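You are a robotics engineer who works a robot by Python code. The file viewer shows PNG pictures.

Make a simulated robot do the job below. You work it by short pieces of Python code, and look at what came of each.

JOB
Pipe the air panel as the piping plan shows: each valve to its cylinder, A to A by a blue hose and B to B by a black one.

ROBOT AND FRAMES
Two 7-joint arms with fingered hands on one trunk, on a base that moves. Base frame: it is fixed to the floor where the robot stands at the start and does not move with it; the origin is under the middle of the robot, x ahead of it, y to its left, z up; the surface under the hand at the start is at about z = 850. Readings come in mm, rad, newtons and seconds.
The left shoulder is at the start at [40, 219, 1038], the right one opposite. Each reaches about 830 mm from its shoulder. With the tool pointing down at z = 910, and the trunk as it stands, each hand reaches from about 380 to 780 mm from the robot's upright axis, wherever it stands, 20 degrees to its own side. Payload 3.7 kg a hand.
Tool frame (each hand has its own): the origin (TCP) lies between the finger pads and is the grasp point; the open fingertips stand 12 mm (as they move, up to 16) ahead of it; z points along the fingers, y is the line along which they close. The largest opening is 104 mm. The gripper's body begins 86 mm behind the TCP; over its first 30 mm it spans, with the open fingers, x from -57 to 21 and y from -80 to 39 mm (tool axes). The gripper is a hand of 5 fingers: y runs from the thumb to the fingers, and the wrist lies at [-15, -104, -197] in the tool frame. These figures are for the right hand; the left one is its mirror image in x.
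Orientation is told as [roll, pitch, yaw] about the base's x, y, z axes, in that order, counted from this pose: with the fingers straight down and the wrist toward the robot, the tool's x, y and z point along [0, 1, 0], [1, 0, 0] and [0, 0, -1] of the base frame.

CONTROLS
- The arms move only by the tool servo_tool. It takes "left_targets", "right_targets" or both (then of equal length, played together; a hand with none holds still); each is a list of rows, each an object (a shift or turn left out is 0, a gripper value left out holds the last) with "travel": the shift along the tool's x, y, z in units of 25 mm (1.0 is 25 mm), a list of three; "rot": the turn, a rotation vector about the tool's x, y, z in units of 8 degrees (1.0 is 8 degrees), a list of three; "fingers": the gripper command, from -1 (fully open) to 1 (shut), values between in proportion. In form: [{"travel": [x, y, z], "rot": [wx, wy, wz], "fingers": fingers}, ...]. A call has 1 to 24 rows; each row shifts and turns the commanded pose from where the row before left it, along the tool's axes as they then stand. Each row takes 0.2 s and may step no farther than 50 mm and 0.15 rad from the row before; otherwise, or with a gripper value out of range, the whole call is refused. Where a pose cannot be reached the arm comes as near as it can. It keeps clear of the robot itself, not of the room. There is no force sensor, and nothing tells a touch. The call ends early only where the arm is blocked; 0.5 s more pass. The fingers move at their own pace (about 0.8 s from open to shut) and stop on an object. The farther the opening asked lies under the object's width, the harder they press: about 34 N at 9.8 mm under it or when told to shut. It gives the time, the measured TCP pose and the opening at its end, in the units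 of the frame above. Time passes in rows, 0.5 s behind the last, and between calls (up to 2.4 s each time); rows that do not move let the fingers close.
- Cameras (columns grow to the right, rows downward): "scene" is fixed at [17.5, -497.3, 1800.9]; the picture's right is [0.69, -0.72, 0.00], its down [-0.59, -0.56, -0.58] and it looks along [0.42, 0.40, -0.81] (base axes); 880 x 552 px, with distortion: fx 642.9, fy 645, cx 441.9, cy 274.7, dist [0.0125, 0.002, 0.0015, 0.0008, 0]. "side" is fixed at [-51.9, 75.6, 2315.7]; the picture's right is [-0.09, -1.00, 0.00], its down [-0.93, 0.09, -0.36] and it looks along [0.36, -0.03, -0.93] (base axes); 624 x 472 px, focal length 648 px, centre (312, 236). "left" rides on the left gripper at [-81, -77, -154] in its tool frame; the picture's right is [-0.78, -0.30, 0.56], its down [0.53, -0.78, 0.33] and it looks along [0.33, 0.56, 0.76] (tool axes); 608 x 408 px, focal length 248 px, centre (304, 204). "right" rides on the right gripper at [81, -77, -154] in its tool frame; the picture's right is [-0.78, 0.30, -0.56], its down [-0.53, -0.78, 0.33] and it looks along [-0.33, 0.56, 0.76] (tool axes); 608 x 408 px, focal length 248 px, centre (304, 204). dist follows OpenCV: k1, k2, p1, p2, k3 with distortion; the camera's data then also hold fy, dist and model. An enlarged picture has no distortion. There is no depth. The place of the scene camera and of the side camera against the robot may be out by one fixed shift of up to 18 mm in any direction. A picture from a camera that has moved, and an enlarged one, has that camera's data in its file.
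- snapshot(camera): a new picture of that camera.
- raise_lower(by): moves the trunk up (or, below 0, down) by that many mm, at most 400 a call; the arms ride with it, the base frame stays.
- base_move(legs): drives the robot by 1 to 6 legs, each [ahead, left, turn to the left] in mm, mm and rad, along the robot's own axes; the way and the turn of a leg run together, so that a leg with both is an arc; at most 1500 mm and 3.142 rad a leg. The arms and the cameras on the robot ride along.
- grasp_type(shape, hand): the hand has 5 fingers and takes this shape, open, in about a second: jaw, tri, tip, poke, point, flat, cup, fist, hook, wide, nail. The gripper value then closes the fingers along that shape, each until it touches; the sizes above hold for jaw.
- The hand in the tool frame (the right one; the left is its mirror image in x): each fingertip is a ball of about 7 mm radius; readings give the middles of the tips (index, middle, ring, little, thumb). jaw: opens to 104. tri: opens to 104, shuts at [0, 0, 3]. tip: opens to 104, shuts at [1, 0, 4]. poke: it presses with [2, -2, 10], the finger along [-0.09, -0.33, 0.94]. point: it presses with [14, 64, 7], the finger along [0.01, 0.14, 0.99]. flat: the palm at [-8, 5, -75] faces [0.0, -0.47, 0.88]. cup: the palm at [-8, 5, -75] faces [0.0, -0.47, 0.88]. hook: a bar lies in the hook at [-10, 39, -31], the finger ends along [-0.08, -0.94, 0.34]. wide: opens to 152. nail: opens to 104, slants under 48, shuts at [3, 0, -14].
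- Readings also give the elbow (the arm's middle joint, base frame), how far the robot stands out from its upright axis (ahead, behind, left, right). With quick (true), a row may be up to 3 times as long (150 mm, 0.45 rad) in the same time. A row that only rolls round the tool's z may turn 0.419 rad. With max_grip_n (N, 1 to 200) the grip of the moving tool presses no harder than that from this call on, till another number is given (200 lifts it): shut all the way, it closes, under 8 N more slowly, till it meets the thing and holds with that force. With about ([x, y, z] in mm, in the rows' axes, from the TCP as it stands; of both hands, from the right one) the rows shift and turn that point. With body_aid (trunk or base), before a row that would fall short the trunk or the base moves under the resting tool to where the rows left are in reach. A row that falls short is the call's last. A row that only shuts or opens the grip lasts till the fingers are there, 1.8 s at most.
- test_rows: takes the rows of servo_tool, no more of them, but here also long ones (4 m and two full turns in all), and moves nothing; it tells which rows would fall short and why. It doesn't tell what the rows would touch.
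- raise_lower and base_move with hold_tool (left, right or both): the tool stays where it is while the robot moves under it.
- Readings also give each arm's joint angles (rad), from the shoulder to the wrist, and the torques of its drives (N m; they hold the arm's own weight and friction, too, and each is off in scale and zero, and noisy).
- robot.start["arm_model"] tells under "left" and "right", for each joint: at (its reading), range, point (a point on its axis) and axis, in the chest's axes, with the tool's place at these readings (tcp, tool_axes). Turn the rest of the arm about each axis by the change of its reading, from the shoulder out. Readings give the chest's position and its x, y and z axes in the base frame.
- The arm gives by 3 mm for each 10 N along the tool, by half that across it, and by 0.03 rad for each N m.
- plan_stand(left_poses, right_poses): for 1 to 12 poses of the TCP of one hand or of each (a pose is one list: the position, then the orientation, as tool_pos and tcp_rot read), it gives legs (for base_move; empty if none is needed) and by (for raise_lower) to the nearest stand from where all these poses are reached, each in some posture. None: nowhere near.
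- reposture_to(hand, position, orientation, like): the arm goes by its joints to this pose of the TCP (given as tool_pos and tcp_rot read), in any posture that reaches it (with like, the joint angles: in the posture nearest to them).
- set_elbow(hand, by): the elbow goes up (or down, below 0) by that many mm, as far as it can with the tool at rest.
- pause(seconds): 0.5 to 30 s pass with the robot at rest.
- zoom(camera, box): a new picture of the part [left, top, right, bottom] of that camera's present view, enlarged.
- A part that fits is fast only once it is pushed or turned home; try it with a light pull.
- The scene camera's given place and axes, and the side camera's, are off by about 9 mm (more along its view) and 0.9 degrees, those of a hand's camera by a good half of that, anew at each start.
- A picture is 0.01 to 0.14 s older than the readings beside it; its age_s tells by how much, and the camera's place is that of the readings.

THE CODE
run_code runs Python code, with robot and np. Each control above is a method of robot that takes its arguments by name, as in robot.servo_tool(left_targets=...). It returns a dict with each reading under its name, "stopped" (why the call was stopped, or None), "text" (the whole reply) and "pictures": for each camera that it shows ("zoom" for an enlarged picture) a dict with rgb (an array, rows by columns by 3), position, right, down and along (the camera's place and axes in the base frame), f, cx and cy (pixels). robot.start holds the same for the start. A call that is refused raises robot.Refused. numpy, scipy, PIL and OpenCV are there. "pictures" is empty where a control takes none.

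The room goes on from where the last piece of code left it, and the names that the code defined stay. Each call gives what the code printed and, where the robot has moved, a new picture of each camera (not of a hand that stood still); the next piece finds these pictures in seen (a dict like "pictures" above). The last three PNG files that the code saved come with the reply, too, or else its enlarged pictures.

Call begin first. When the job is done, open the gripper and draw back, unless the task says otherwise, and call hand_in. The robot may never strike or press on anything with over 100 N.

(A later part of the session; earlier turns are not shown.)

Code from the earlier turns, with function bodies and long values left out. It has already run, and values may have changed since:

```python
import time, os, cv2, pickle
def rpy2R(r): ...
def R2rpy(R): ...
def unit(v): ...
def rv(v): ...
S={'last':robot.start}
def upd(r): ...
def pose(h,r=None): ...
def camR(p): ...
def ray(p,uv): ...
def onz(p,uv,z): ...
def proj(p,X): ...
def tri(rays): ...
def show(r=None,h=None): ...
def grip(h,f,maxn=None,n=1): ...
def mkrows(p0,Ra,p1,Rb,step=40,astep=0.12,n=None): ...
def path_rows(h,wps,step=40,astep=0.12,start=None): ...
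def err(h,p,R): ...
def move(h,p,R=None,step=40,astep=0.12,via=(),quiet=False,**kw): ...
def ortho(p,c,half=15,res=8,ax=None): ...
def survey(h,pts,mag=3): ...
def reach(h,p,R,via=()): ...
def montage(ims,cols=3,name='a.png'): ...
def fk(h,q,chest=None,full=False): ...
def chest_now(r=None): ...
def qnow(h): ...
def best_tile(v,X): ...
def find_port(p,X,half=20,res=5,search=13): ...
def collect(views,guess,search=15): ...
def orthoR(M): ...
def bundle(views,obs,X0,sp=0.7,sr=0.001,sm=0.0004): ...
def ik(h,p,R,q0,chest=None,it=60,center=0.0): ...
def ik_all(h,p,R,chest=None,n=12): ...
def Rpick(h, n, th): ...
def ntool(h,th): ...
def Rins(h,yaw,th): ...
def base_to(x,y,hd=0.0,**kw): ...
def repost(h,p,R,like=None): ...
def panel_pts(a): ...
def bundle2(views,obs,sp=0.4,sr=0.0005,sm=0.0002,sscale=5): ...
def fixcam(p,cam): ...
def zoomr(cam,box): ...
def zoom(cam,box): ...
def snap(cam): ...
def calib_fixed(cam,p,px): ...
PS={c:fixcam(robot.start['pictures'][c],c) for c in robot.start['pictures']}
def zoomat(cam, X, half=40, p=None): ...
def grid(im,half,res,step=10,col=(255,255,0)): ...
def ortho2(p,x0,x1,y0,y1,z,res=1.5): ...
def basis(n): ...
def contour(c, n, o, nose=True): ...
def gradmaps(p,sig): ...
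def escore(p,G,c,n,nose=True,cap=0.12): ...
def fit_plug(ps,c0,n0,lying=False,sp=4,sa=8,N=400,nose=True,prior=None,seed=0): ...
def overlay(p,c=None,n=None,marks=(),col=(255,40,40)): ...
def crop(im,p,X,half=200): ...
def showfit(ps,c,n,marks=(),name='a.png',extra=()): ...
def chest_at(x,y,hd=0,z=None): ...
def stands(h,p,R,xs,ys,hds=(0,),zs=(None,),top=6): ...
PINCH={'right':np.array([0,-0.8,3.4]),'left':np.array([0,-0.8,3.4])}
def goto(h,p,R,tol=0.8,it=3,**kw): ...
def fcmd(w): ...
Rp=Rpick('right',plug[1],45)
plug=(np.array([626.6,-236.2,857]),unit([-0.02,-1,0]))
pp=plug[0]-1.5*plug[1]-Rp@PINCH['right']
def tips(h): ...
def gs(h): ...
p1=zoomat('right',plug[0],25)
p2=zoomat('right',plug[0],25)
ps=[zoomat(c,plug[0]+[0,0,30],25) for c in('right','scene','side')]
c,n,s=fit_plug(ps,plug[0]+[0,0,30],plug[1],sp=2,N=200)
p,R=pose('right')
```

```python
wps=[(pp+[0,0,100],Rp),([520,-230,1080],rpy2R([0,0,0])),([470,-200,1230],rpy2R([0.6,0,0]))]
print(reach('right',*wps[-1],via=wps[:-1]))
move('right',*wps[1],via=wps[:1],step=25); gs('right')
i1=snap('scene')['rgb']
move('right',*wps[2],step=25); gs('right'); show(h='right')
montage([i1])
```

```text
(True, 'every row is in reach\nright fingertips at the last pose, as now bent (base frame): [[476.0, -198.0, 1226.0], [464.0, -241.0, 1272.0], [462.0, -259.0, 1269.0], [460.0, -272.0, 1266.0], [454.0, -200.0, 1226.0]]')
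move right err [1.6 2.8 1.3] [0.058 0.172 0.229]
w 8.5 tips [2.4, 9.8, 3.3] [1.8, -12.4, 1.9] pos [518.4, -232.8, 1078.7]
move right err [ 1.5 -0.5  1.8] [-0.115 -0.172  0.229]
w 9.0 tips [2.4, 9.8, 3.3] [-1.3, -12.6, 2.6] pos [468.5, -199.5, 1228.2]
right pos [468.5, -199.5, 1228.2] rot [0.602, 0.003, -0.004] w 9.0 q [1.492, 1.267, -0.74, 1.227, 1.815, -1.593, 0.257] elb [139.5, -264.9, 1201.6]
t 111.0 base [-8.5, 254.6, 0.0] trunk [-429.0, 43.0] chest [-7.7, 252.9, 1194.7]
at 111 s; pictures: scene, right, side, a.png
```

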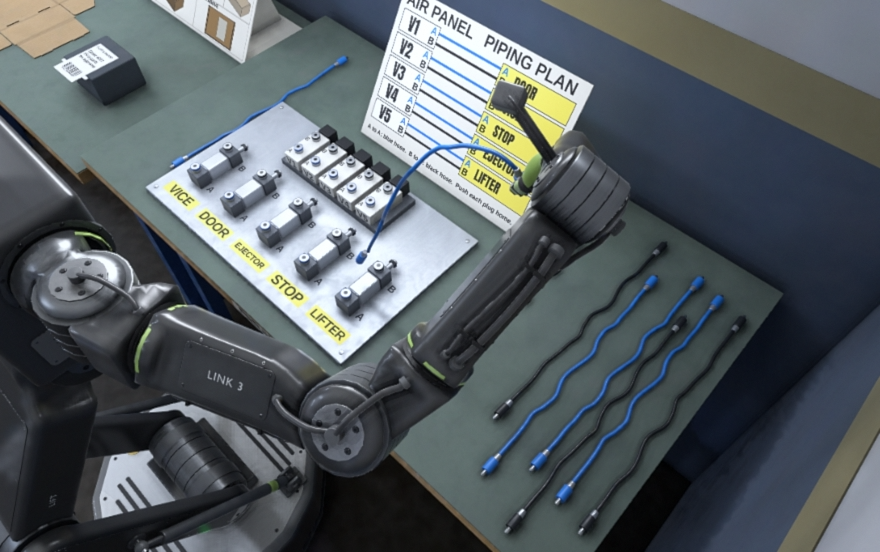

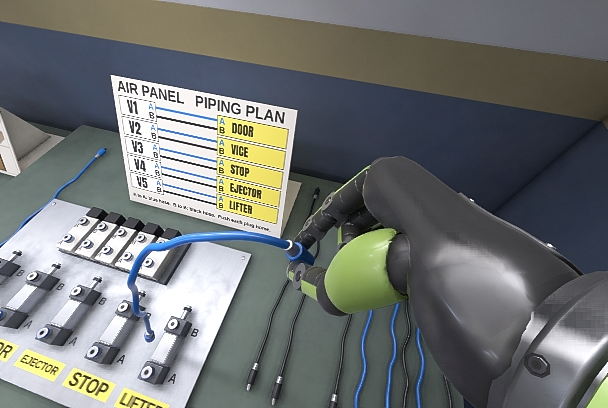

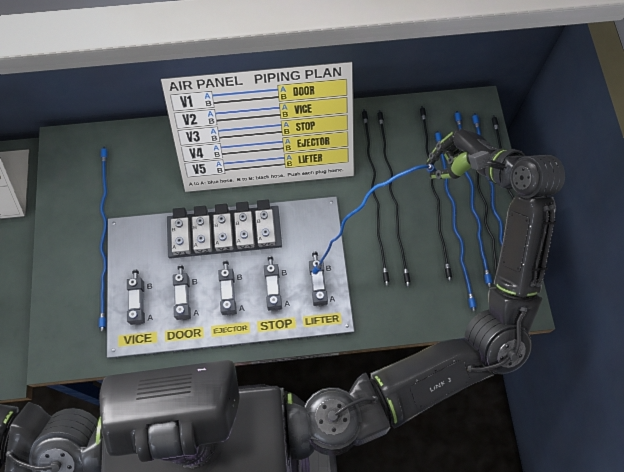

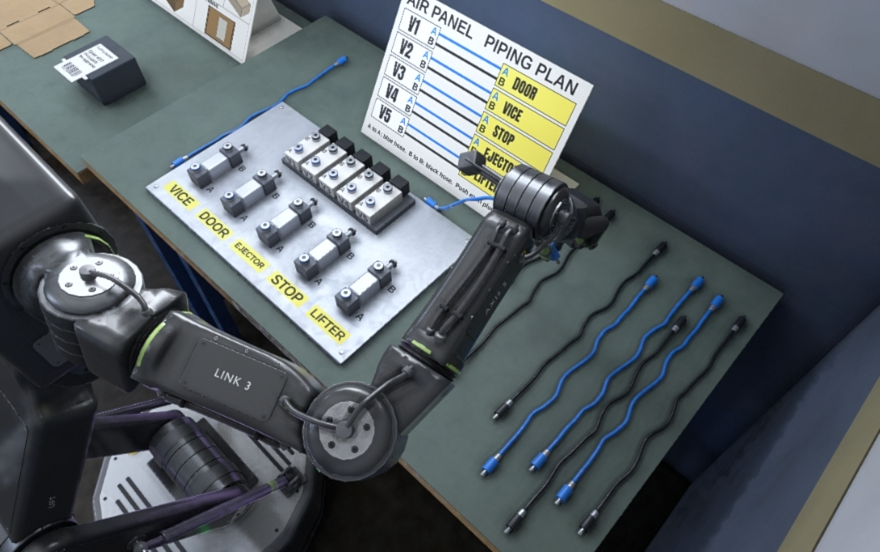

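```python
upd(robot.pause(seconds=3))
p,R=pose('right'); c0=p+R@[0.3,-0.2,5.6]; n0=R@[-0.683,0,0.73]
ps=[zoomat(c,c0,25) for c in('right','scene','side')]
c,n,s=fit_plug(ps,c0,n0,sp=2,sa=20,N=500); print(c,n,s,'tool',R.T@(c-p),R.T@n)
showfit(ps,c,n); gs('right')
```

```text
[ 468.387 -195.23  1224.313] [-0.005 -0.842 -0.539] 0.22695664961334025 tool [ 0.876 -0.308  5.92 ] [-0.999 -0.003 -0.032]
w 9.9 tips [1.2, 10.0, 4.7] [1.3, -12.1, 3.0] pos [468.7, -199.3, 1228.7]
at 119 s; pictures: scene, side, a.png
```

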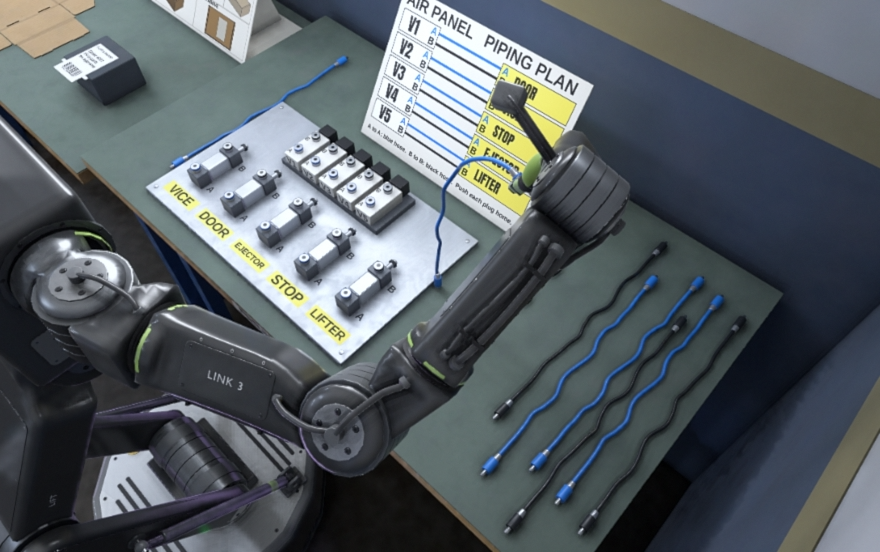

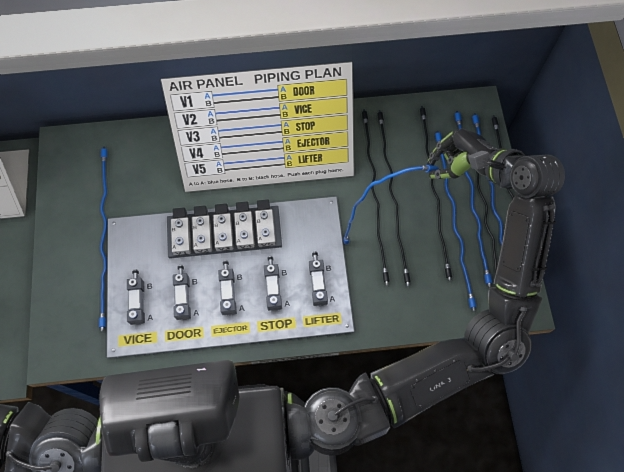

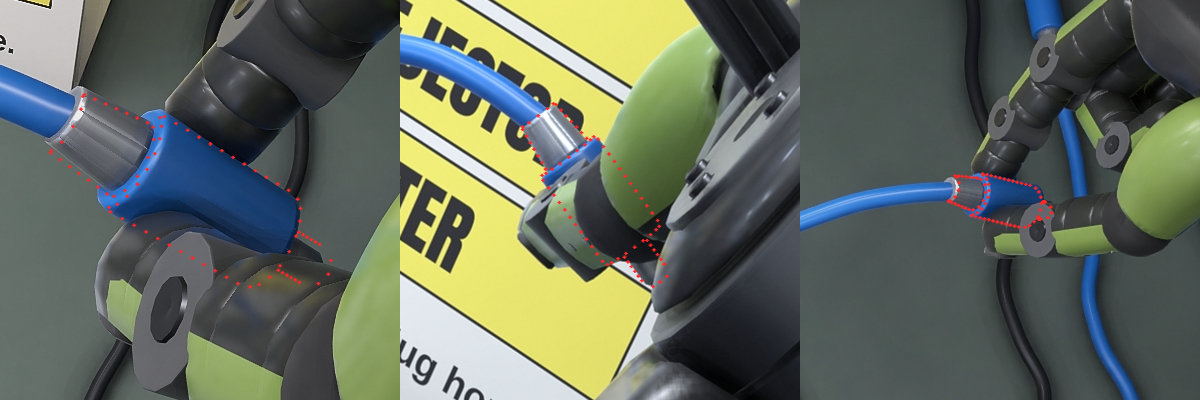

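```python
def inhand(h,ct,nt,cams=None,sa=10,sp=1.5,N=200,showit=True,**kw):
    p,R=pose(h); c0=p+R@ct; n0=R@unit(nt)
    ps=[zoomat(c,c0,25) for c in (cams or (h,'side'))]
    c,n,s=fit_plug(ps,c0,n0,sp=sp,sa=sa,N=N,**kw); ct,nt=R.T@(c-p),R.T@n
    print('t',S['last']['time'],'c',c,'n',n,'s %.2f'%s,'tool',ct,nt,'theta %.1f'%np.degrees(np.arctan2(nt[0]*(-1 if h=='right' else 1),nt[2])))
    if showit: showfit(ps,c,n)
    return ct,nt,ps
ct,nt=np.array([0.9,-0.3,5.9]),np.array([-1,0,-0.03])
upd(robot.pause(seconds=5)); ct,nt,_=inhand('right',ct,nt)
grip('right',1,maxn=200); gs('right')
ct,nt,_=inhand('right',ct,nt)
upd(robot.pause(seconds=10)); ct,nt,_=inhand('right',ct,nt); gs('right')
```

```text
t 126.9 c [ 467.714 -196.135 1226.303] n [ 0.16  -0.966 -0.201] s 0.24 tool [ 1.305 -0.988  3.686] [-0.91   0.162 -0.382] theta 112.8
w 8.7 tips [1.2, 10.0, 4.7] [0.7, -11.9, 1.9] pos [468.7, -199.3, 1228.6]
t 131.1 c [ 468.041 -195.549 1225.041] n [ 0.12  -0.978 -0.169] s 0.28 tool [ 1.074 -0.66   5.058] [-0.902  0.122 -0.415] theta 114.7
t 144.1 c [ 467.991 -196.182 1225.557] n [ 0.063 -0.998  0.026] s 0.32 tool [ 0.927 -0.71   4.331] [-0.808  0.065 -0.586] theta 126.0
w 7.7 tips [1.2, 10.0, 4.7] [0.7, -11.9, 1.9] pos [468.7, -199.4, 1228.6]
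at 145 s; pictures: scene, side, a.png
```

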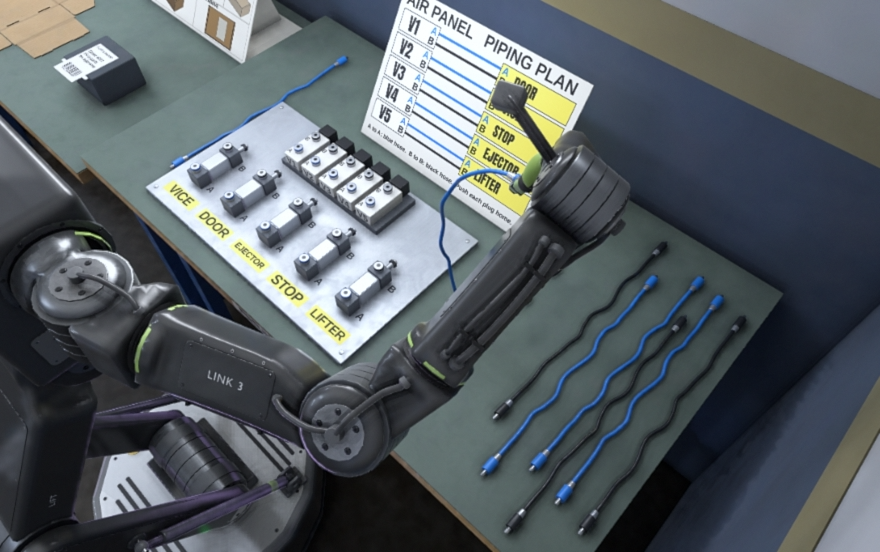

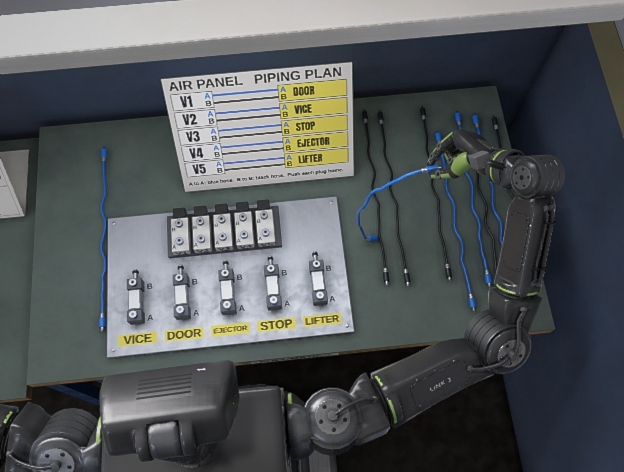

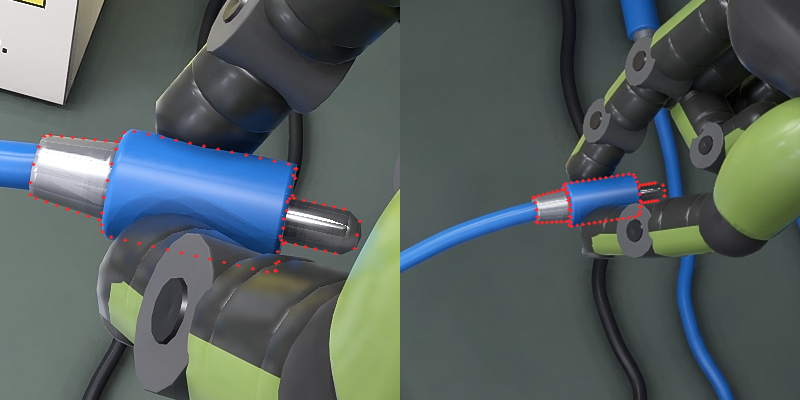

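```python
show(h='left')
Rl=rpy2R([0,-1.5,0]); pl=[430,620,1330]
print(reach('left',pl,Rl)); 
move('left',pl,Rl); pL=snap('left'); show(h='left'); print(pL['position'])
```

```text
left pos [420.1, 652.6, 1253.2] rot [0.0, -0.001, -0.001] w 14.5 q [2.178, 1.288, -1.414, 1.724, 1.578, -1.691, 0.436] elb [117.1, 771.4, 1257.0]
t 144.1 base [-8.5, 254.6, 0.0] trunk [-429.0, 43.0] chest [-7.4, 252.9, 1194.7]
(True, 'every row is in reach\nleft fingertips at the last pose, as now bent (base frame): [[435.0, 621.0, 1343.0], [383.0, 630.0, 1330.0], [375.0, 646.0, 1327.0], [368.0, 658.0, 1326.0], [432.0, 621.0, 1313.0]]')
move left err [-1.  -4.7 -0.1] [ 0.083 -0.114 -0.06 ]
left pos [431.0, 624.7, 1330.1] rot [-0.02, -1.498, 0.021] w 14.5 q [2.295, 1.815, -1.955, 2.393, -0.398, -0.614, 1.81] elb [-8.3, 784.7, 1138.7]
t 152.2 base [-8.5, 254.5, 0.0] trunk [-425.0, 46.0] chest [-8.1, 253.7, 1184.0]
[ 267.155  537.708 1258.629]
at 153 s; pictures: scene, left, side
```

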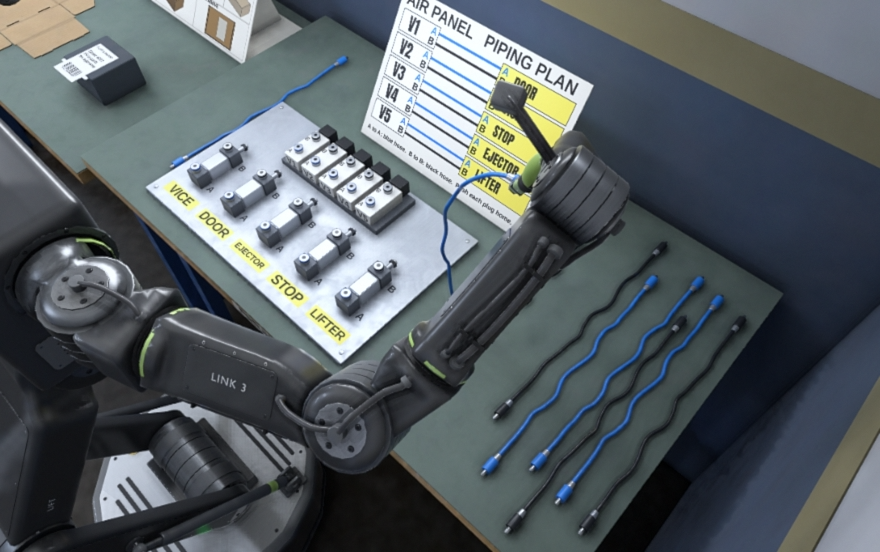

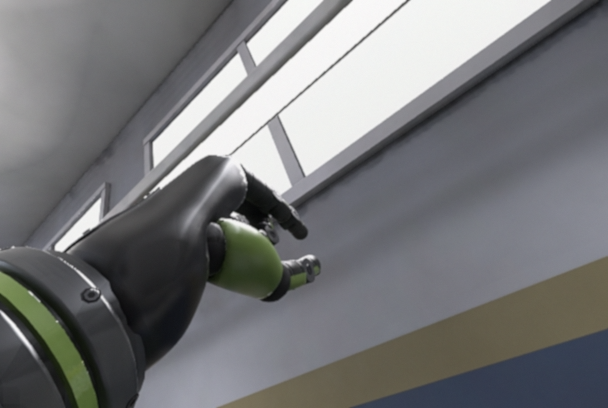

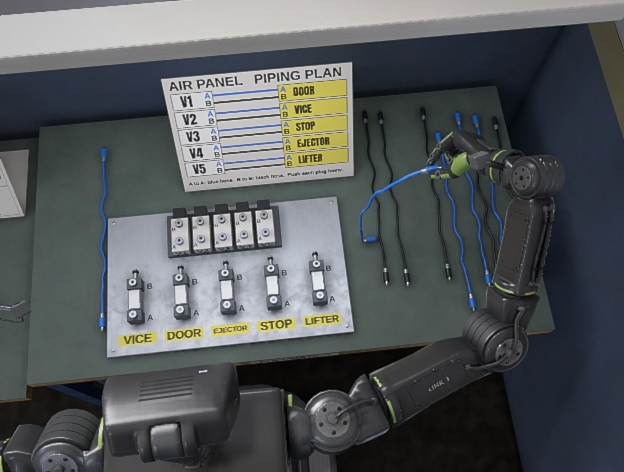

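```python
def plane(p,a,b):
    o,d1=ray(p,a);o,d2=ray(p,b);n=unit(np.cross(d1,d2));return o,n
o1,n1=plane(pL,(350,0),(200,140)); 
for uv in [(100,52),(312,37),(550,20)]:
    o,d=ray(PS['side'],uv); print(o+d*((o1-o)@n1)/(d@n1))
print(onz(pL,(380,0),1800),onz(pL,(235,150),1800))
```

```text
[ 486.727  304.628 1611.975]
[ 490.448   27.458 1605.78 ]
[ 494.91  -296.401 1598.731]
[ 643.059  367.721 1800.   ] [ 679.084  849.08  1800.   ]
at 153 s; pictures: none, as the robot has not moved
```

```python
wps=[([430,-150,1370],rpy2R([0.6,0,0])),([430,80,1370],rpy2R([0.6,0,0]))]
print(reach('right',*wps[-1],via=wps[:-1]))
move('right',*wps[-1],via=wps[:-1],step=20); gs('right')
upd(robot.grasp_type(shape='tri',hand='left')); grip('left',fcmd(45))
Rl=Rins('left',10,45); pl=np.array([420,350,1050])
for o in ik_all('left',pl,Rl): print(o)
print(reach('left',pl,Rl,via=[([450,500,1200],rpy2R([0,-0.3,0]))]))
show()
```

```text
(True, 'every row is in reach\nright fingertips at the last pose, as now bent (base frame): [[439.0, 83.0, 1368.0], [426.0, 40.0, 1415.0], [425.0, 23.0, 1411.0], [424.0, 10.0, 1408.0], [417.0, 81.0, 1369.0]]')
move right err [ 2.6 -1.5 -0.5] [-0.057 -0.172 -0.229]
w 7.2 tips [1.2, 10.0, 4.7] [1.0, -12.4, 3.1] pos [427.4, 81.5, 1370.5]
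(array([ 0.784,  0.948, -0.706,  2.403,  0.834, -1.199,  1.656]), 0.11071229000558436, array([ 181.793,  724.596, 1059.937]))
(array([ 1.044,  1.068, -1.018,  2.403, -2.314,  1.054, -1.339]), 0.110576264651987, array([ 183.337,  744.333, 1112.4  ]))
(array([-0.94 ,  2.143,  0.81 ,  2.403,  0.581, -0.641,  2.426]), 0.11054030519457303, array([ 189.828,  733.69 , 1285.029]))
(True, 'every row is in reach\nleft fingertips at the last pose, as now bent (base frame): [[450.0, 347.0, 1052.0], [448.0, 359.0, 1040.0], [402.0, 405.0, 1070.0], [399.0, 418.0, 1068.0], [389.0, 343.0, 1047.0]]')
left pos [430.8, 621.7, 1329.9] rot [-0.04, -1.499, 0.042] w 44.4 q [2.349, 1.822, -2.012, 2.4, -0.396, -0.618, 1.792] elb [-5.4, 784.1, 1140.4]
right pos [428.1, 81.6, 1369.8] rot [0.601, 0.003, 0.004] w 7.2 q [1.948, 0.82, -0.852, 1.604, 1.695, -1.71, 1.134] elb [238.6, -184.6, 1284.8]
t 161.1 base [-8.5, 254.6, 0.0] trunk [-425.0, 46.0] chest [-6.9, 254.2, 1188.1]
at 161 s; pictures: scene, right, left, side
```

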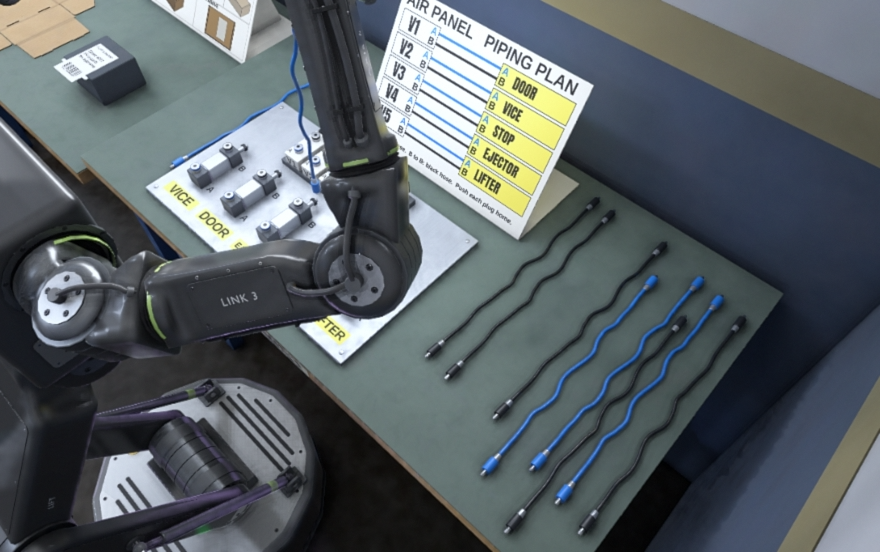

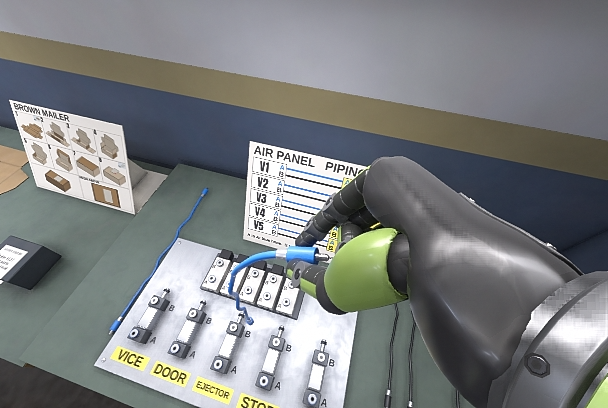

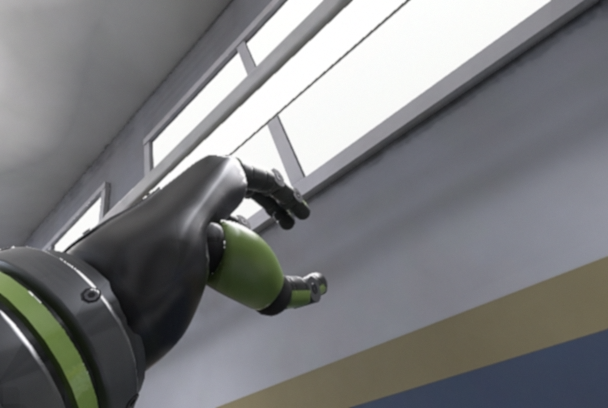

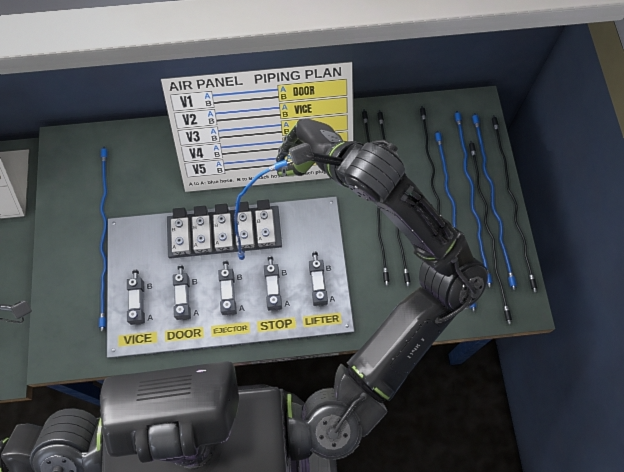

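```python
base_to(-130,254,hold_tool='right')
Rl=Rins('left',10,45); pl=np.array([400,300,1040])
print(reach('left',pl,Rl,via=[([380,500,1200],rpy2R([0,-0.3,0]))]))
move('left',pl,Rl,via=[([380,500,1200],rpy2R([0,-0.3,0]))])
upd(robot.pause(seconds=2))
X,e=tri([ray(seen['scene'] if False else PS['scene'],(316,187)),ray(PS['side'],(241,257))]); print(X,e)
ps=[zoomat(c,X,40) for c in('left','scene','side')]
c,n,s=fit_plug(ps,X,[0,0,-1],sp=5,sa=10,N=600); print(c,n,s)
showfit(ps,c,n); show()
```

```text
base [-129.4, 250.4, -0.003]
(True, 'every row is in reach\nleft fingertips at the last pose, as now bent (base frame): [[431.0, 296.0, 1044.0], [429.0, 308.0, 1031.0], [383.0, 354.0, 1061.0], [380.0, 366.0, 1058.0], [370.0, 292.0, 1038.0]]')
move left err [ 1.   0.9 -2.1] [-0.006  0.232 -0.199]
[422.311 191.144 959.919] [1.43, 1.43]
[420.015 181.15  965.285] [ 0.022 -0.02  -1.   ] 0.15673982645780346
left pos [399.1, 299.3, 1042.0] rot [-0.786, -0.004, 0.178] w 44.4 q [1.635, 0.822, -1.724, 2.016, 0.778, -0.747, 2.039] elb [141.1, 689.0, 1204.7]
right pos [429.9, 80.5, 1371.2] rot [0.599, -0.007, -0.002] w 8.2 q [1.937, 0.614, -0.942, 1.15, 1.546, -1.597, 0.829] elb [156.0, -137.6, 1301.0]
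t 171.8 base [-129.3, 250.3, -0.003] trunk [-430.0, 42.0] chest [-126.3, 254.0, 1192.7]
at 172 s; pictures: scene, left, side, a.png
```

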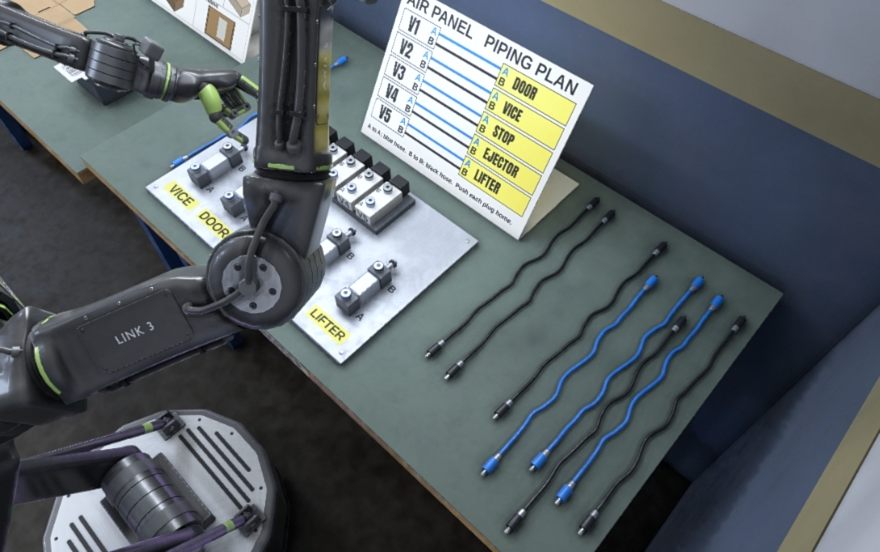

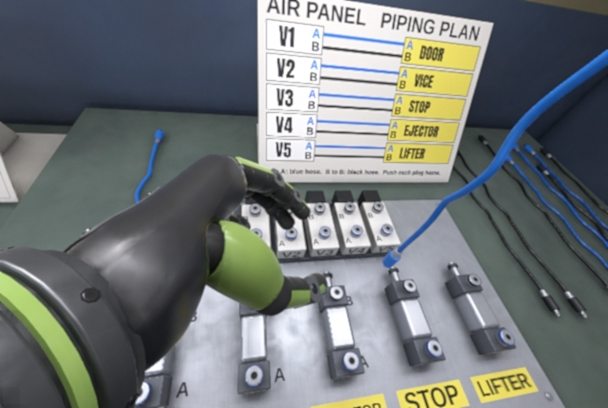

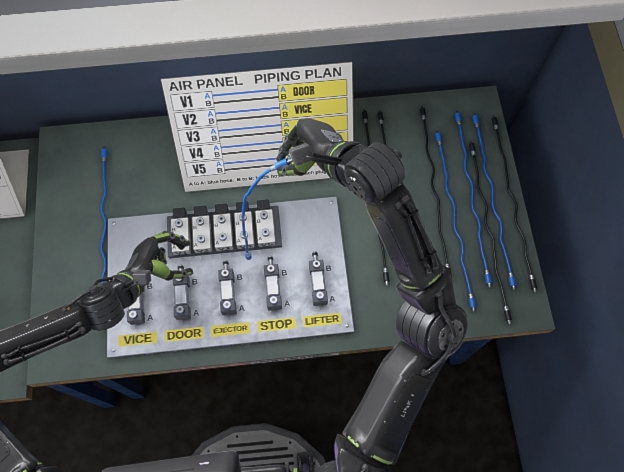

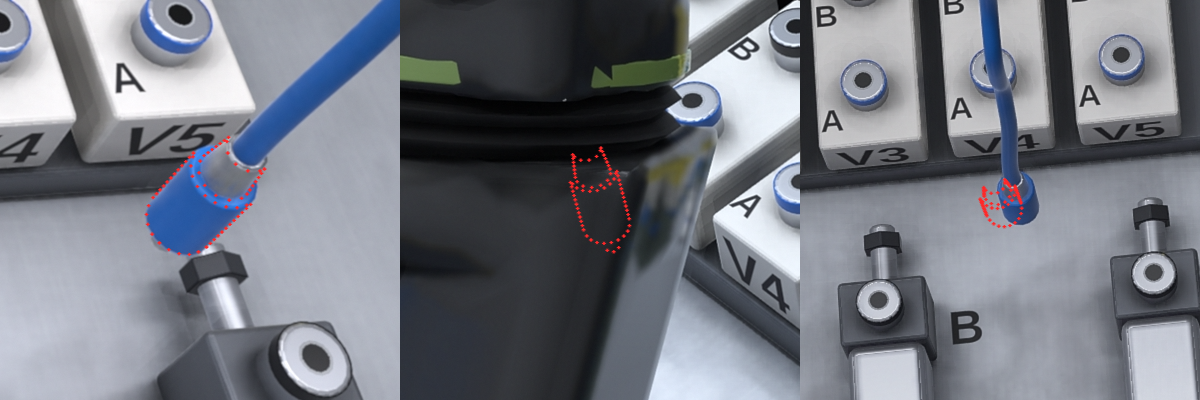

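```python
def fit_multi(ps,c0,n0,sp=7,sa=10,N=700):
    rays=[]
    for p in ps:
        c,n,s=fit_plug([p],c0,n0,sp=sp,sa=sa,N=N); rays.append((p['position'],unit(c-p['position'])))
    X,e=tri(rays); c,n,s=fit_plug(ps,X,n0,sp=1.5,sa=sa,N=200); print('multi',X,e,'->',c,n,'%.2f'%s)
    return c,n,s
for k in range(2):
    ps=[zoomat(cc,c,30) for cc in('left','side')]
    c,n,s=fit_multi(ps,c,[0,0,-1])
showfit(ps,c,n)
```

```text
multi [423.966 175.394 956.096] [0.25, 0.25] -> [424.138 175.433 955.534] [-0.004  0.003 -1.   ] 0.44
multi [423.999 175.374 955.678] [0.22, 0.22] -> [424.148 175.429 955.509] [-0.005  0.006 -1.   ] 0.44
at 172 s; pictures: a.png
```

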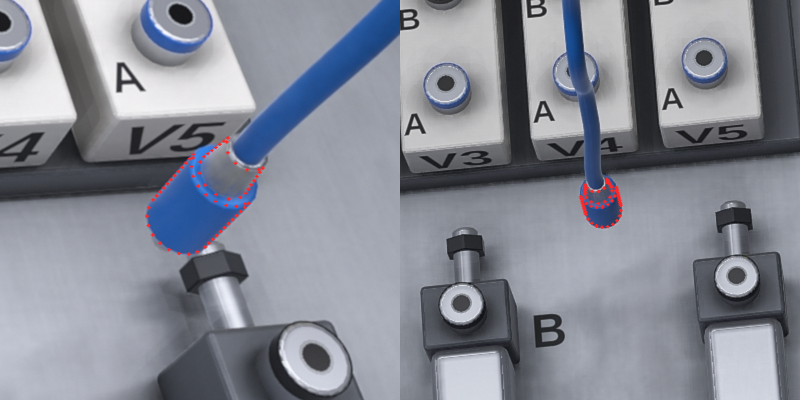

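```python
PT=np.array([0,0,3.5])
def lean(R): z=R[:,2].copy(); z[2]=0; return -unit(z)
pl=c-Rl@PT
move('left',pl+40*lean(Rl)+[0,0,5],Rl,step=25)
ps=[zoomat(cc,c,30) for cc in('left','side')]
c,n,s=fit_multi(ps,c,[0,0,-1],sp=4,N=400)
pl=c-Rl@PT
goto('left',pl,Rl,step=15,it=1)
ps=[zoomat(cc,c,30) for cc in('left','side')]
c,n,s=fit_multi(ps,c,[0,0,-1],sp=3,N=300); p,R=pose('left'); print(R.T@(c-p),R.T@n); print(S['last']['left_fingertips'])
showfit(ps,c,n,marks=tips('left')[[0,1,4]])
```

```text
move left err [-1.028  3.759  0.784] [-0.125 -0.08   0.088]
multi [425.561 172.561 954.12 ] [0.44, 0.44] -> [425.944 172.63  953.411] [-0.001  0.015 -1.   ] 0.42
goto left err [ 1.215 -0.233 -0.514] [-0.125 -0.08   0.031]
multi [425.211 169.2   953.246] [0.2, 0.2] -> [424.943 169.227 953.423] [-0.     0.011 -1.   ] 0.40
[-2.218 -0.416  6.409] [0.713 0.003 0.701]
[[-8.7, 29.8, 4.5], [8.5, 30.3, 4.6], [25.2, -7.4, -55.2], [36.4, -8.3, -61.9], [0.2, -30.7, 2.0]]
at 176 s; pictures: scene, left, side, a.png
```

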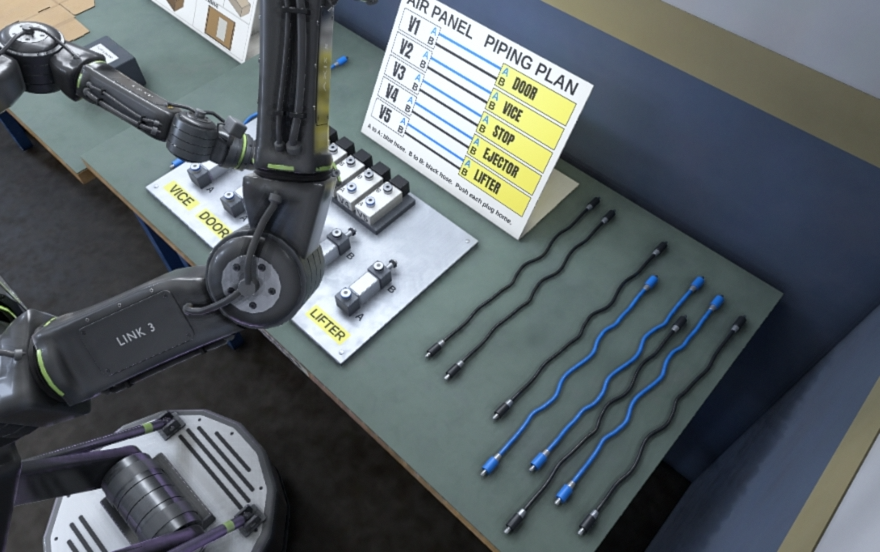

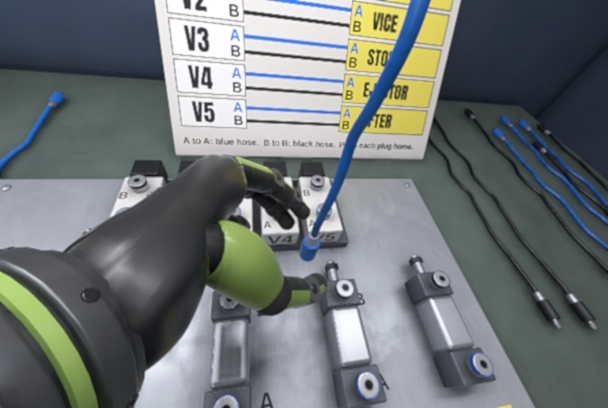

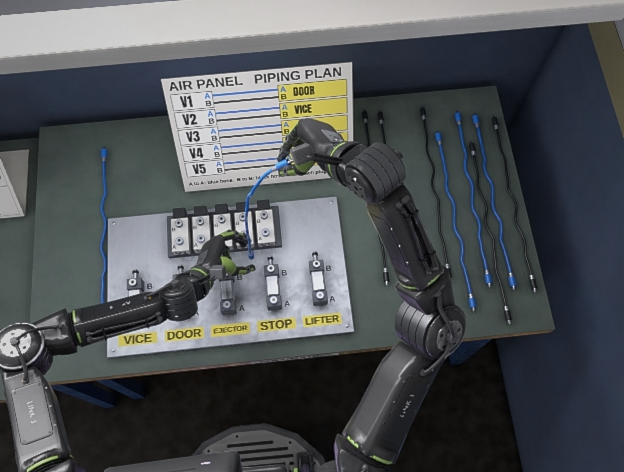

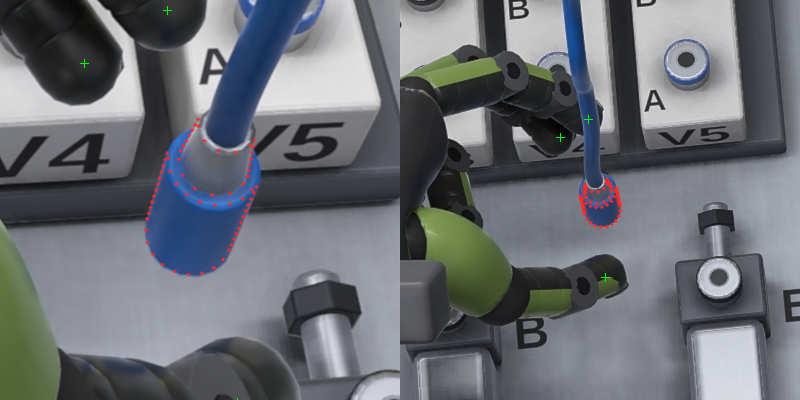

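```python
pl=c+[0,-2.5,-0.5]-Rl@PT
rows=path_rows('left',[(pl,Rl)]); rows[0]['fingers']=fcmd(30)
rows+=[{'fingers':fcmd(20)},{'fingers':1}]
upd(robot.servo_tool(left_targets=rows,max_grip_n=200)); print(S['last']['left_fingertips'],S['last']['left_grip_width'])
ctl,ntl,_=inhand('left',PT,ntool('left',45),sa=12,sp=2,N=400)
```

```text
[[-10.6, 4.9, 0.9], [8.7, -2.0, -5.2], [23.8, -6.9, -62.0], [36.3, -7.6, -66.9], [-3.0, 8.4, -5.9]] 8.0
t 177.8 c [427.917 164.019 952.507] n [ 0.29   0.051 -0.956] s 0.18 tool [-1.198  0.835  6.729] [0.677 0.292 0.675] theta 45.1
at 179 s; pictures: scene, left, side, a.png
```

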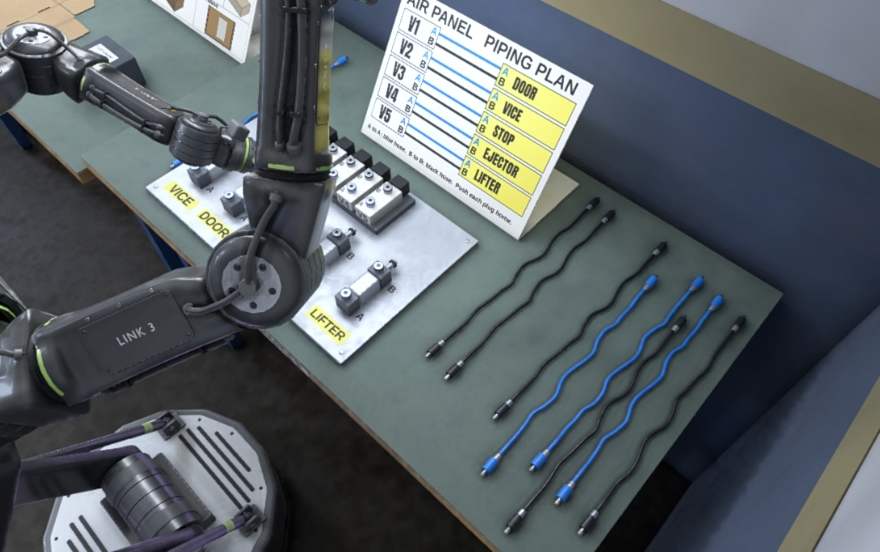

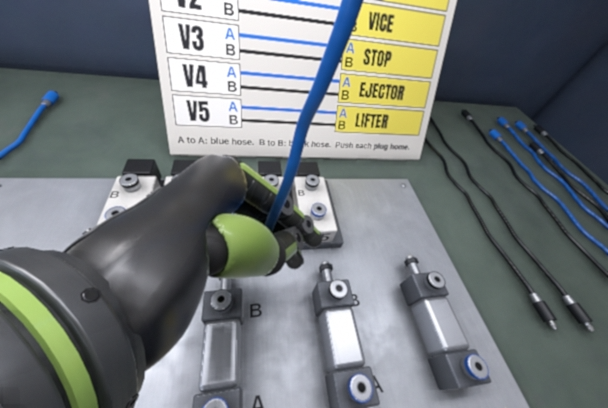

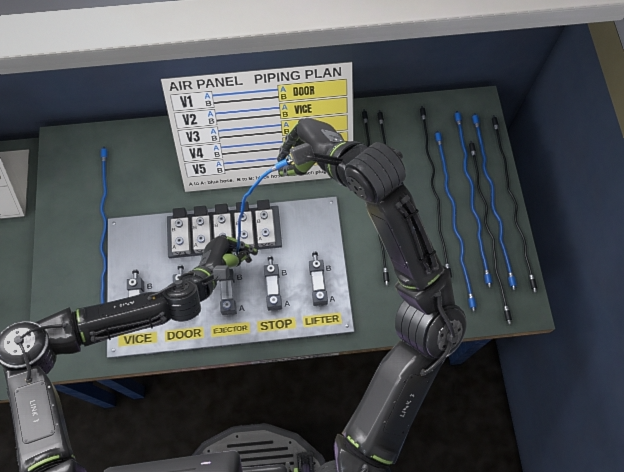

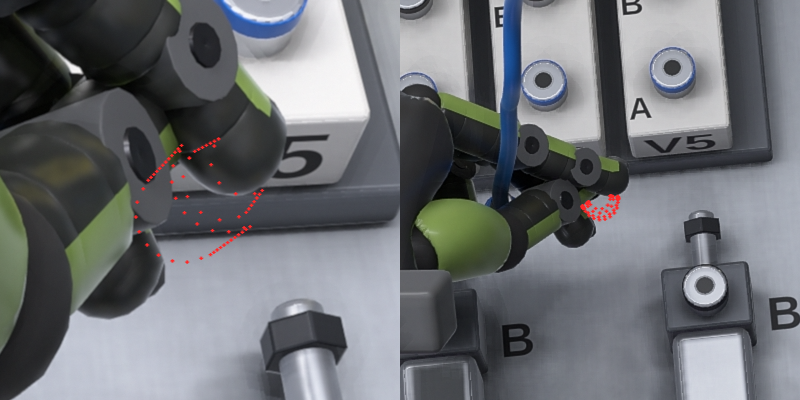

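```python
grip('left',fcmd(45))
move('left',pose('left')[0]+45*lean(Rl)+[0,0,5],Rl,step=20)
upd(robot.pause(seconds=5))
ps=[zoomat(cc,[425,155,950],45) for cc in('left','side')]
c,n,s=fit_multi(ps,[425,155,950],[0,0,-1],sp=9,N=900)
showfit(ps,c,n); gs('right')
```

```text
move left err [ 0.986 -1.384  1.3  ] [ 0.117  0.195 -0.084]
multi [414.784 172.109 953.813] [0.52, 0.52] -> [415.11  172.168 953.38 ] [-0.056  0.001 -0.998] 0.42
w 8.2 tips [0.3, 9.7, 4.2] [0.7, -12.7, 2.2] pos [430.3, 80.0, 1369.8]
at 190 s; pictures: scene, left, side, a.png
```

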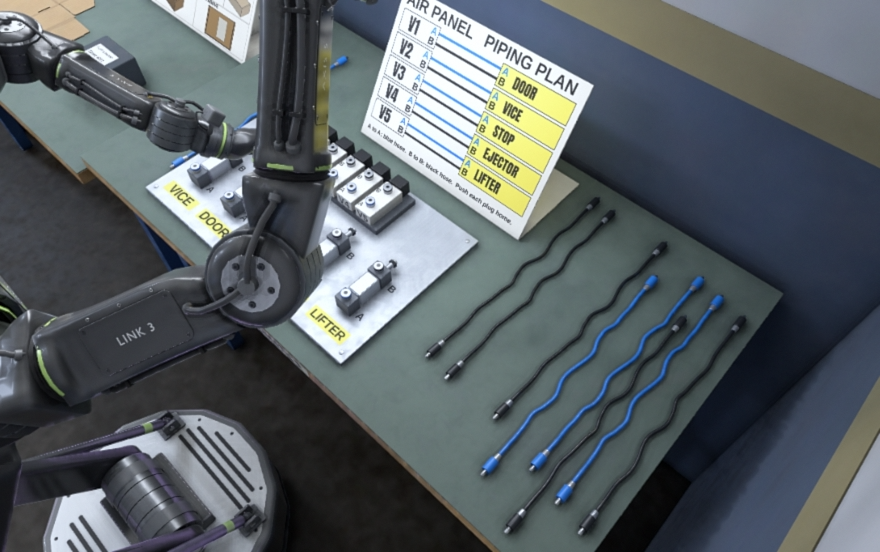

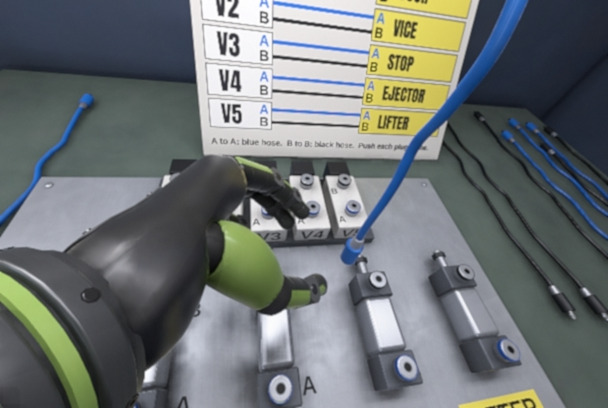

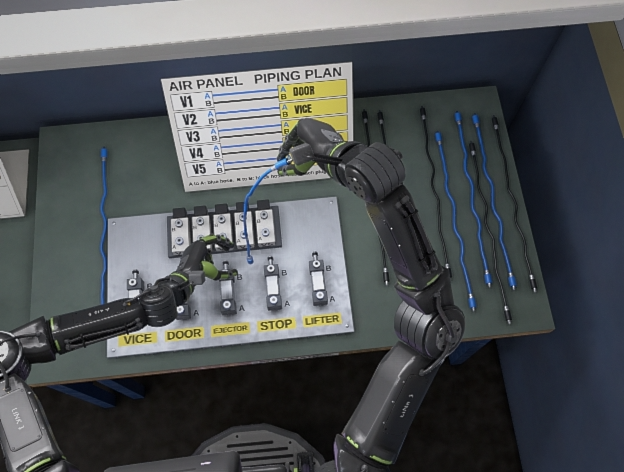

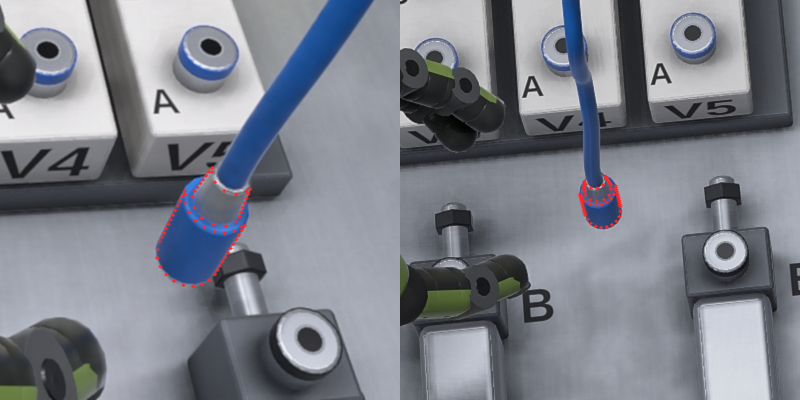

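```python
def blob(p,X,color='blue'):
    im=p['rgb'].astype(np.float32); sc=p['f']/((np.array(X)-p['position'])@p['along'])
    if color=='blue': m=(im[...,2]>1.6*im[...,0]+10)&(im[...,2]>1.2*im[...,1])
    else: m=(im.max(2)<55)
    k=int(9*sc)|1; ker=cv2.getStructuringElement(cv2.MORPH_ELLIPSE,(k,k))
    m=cv2.morphologyEx(m.astype(np.uint8),cv2.MORPH_CLOSE,cv2.getStructuringElement(cv2.MORPH_ELLIPSE,(int(3*sc)|1,)*2))
    m=cv2.morphologyEx(m,cv2.MORPH_OPEN,ker)
    nl,lab,st,cen=cv2.connectedComponentsWithStats(m); u=proj(p,np.array(X,float))
    if nl<2: return None
    i=1+np.argmin(np.linalg.norm(cen[1:]-u,axis=1)); return cen[i]+0.5
for k in range(12):
    r=upd(robot.servo_tool(left_targets=[{'travel':[0,0,0]}]))
    ps=[zoomat(cc,c,45) for cc in('left','side')]
    print(r['time'],tri([ray(p,blob(p,c)) for p in ps]))
```

```text
190.0 (array([413.129, 172.19 , 947.215]), [1.51, 1.51])
190.4 (array([413.157, 172.185, 947.211]), [1.5, 1.5])
190.7 (array([412.784, 172.025, 947.065]), [1.46, 1.46])
191.0 (array([412.746, 171.786, 946.628]), [1.57, 1.57])
191.3 (array([412.788, 171.798, 946.686]), [1.63, 1.63])
191.6 (array([412.761, 171.789, 946.597]), [1.57, 1.57])
191.9 (array([412.742, 171.786, 946.692]), [1.58, 1.58])
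192.2 (array([412.722, 171.799, 946.717]), [1.59, 1.59])
192.5 (array([412.76 , 171.789, 946.6  ]), [1.57, 1.57])
192.8 (array([412.786, 171.831, 946.766]), [1.6, 1.6])
193.1 (array([412.721, 171.799, 946.719]), [1.59, 1.59])
193.4 (array([412.758, 171.788, 946.601]), [1.57, 1.57])
at 193 s; pictures: scene, side, 397_zoom.png, 400_zoom.png, 402_zoom.png
```

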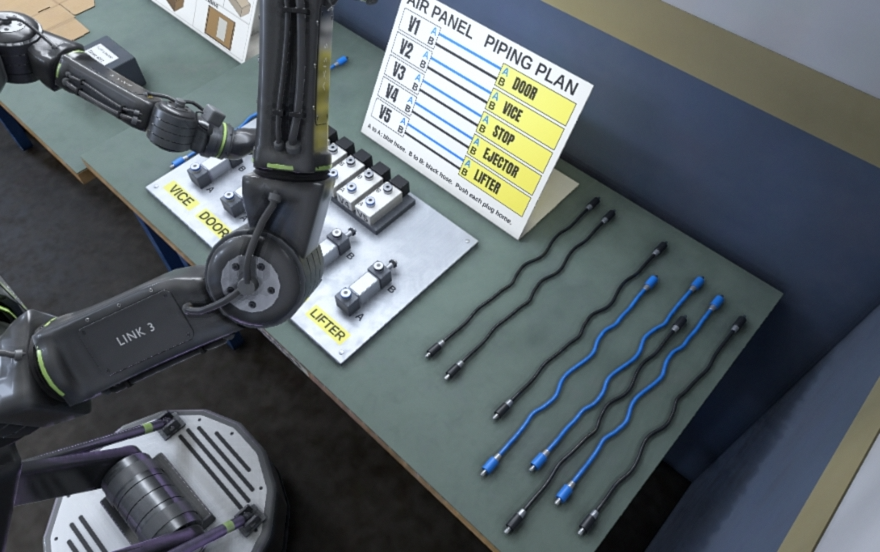

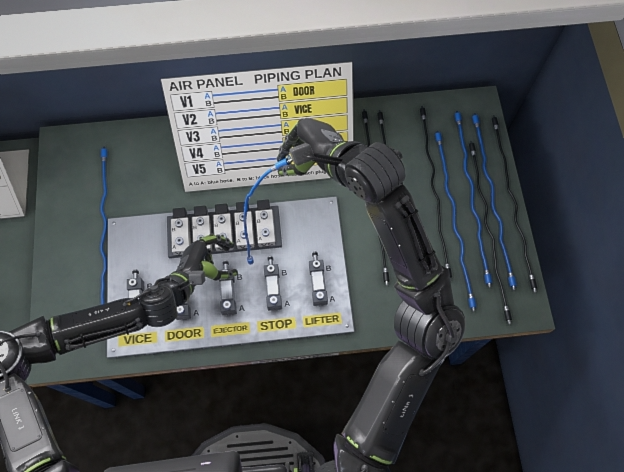

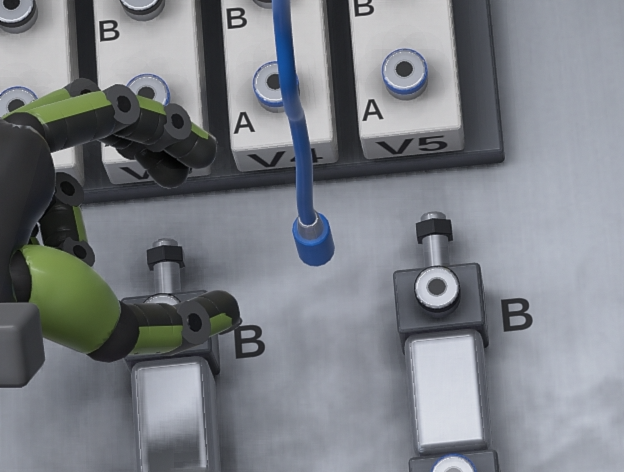

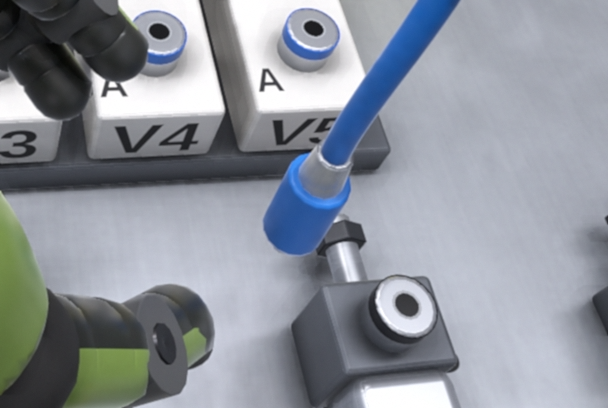

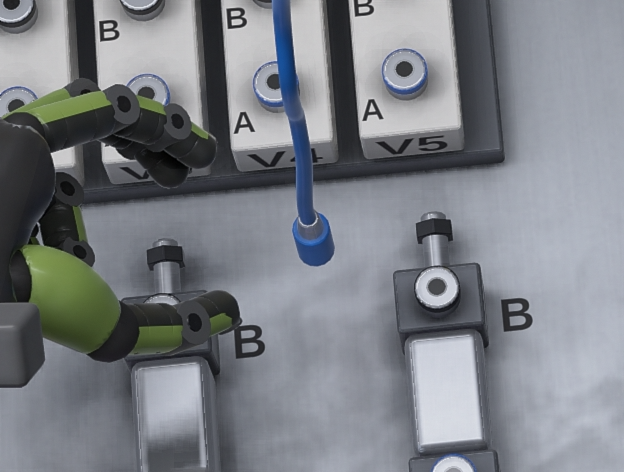

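```python
ps=[zoomat(cc,c,30) for cc in('left','side')]
c,n,s=fit_multi(ps,c,n,sp=2,N=200)
def Ralign(R,nt,n):
    a=R@unit(nt); w=np.cross(a,unit(n)); return rv(w/max(1e-9,np.linalg.norm(w))*np.arcsin(min(1,np.linalg.norm(w))))@R
Rg=Ralign(Rl,ntool('left',45),n)
goto('left',c-Rg@PT,Rg,step=15,it=2)
ctl,ntl,_=inhand('left',PT,ntool('left',45),showit=False)
ims=[]
for w in [24,18,13,9]:
    grip('left',fcmd(w),maxn=5); print(w,S['last']['left_grip_width'],np.array(S['last']['left_fingertips'])[[0,1,4]].tolist())
    ctl,ntl,ps=inhand('left',ctl,ntl,showit=False)
    p,R=pose('left'); ims+=[crop(overlay(q,p+R@ctl,R@ntl),q,p+R@ctl) for q in ps]
montage(ims,4)
```

```text
multi [414.471 171.763 953.276] [0.52, 0.52] -> [414.74  171.743 952.587] [-0.047 -0.004 -0.999] 0.43
goto left err [0.926 0.39  0.769] [0.004 0.215 0.149]
t 195.7 c [412.615 170.482 954.771] n [-0.053 -0.003 -0.999] s 0.44 tool [-2.5   -1.458  1.907] [ 0.709 -0.01   0.705] theta 45.2
24 25.8 [[-9.6, 19.2, 3.3], [7.6, 18.7, 4.2], [-0.4, -19.9, 3.3]]
t 197.2 c [412.415 170.528 955.195] n [-0.048  0.001 -0.999] s 0.45 tool [-2.76  -1.982  1.594] [ 0.711 -0.004  0.703] theta 45.3
18 18.8 [[-8.4, 15.9, 3.6], [9.0, 15.9, 4.1], [0.2, -16.8, 2.1]]
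t 198.5 c [412.625 169.09  953.933] n [-0.023  0.004 -1.   ] s 0.42 tool [-2.903 -1.968  3.514] [0.71  0.022 0.704] theta 45.2
13 14.0 [[-9.7, 14.2, 4.1], [8.9, 12.5, 3.3], [0.4, -14.3, 2.9]]
t 199.8 c [413.48  171.299 954.311] n [-0.032 -0.009 -0.999] s 0.40 tool [-1.761 -0.76   1.786] [0.703 0.01  0.711] theta 44.7
9 10.2 [[-8.0, 11.9, 4.1], [9.0, 11.3, 2.9], [0.0, -11.0, 1.3]]
t 203.2 c [415.362 170.518 956.405] n [-0.012 -0.031 -0.999] s 0.40 tool [-4.063  0.869  1.023] [0.685 0.026 0.728] theta 43.3
at 203 s; pictures: scene, left, side, a.png
```

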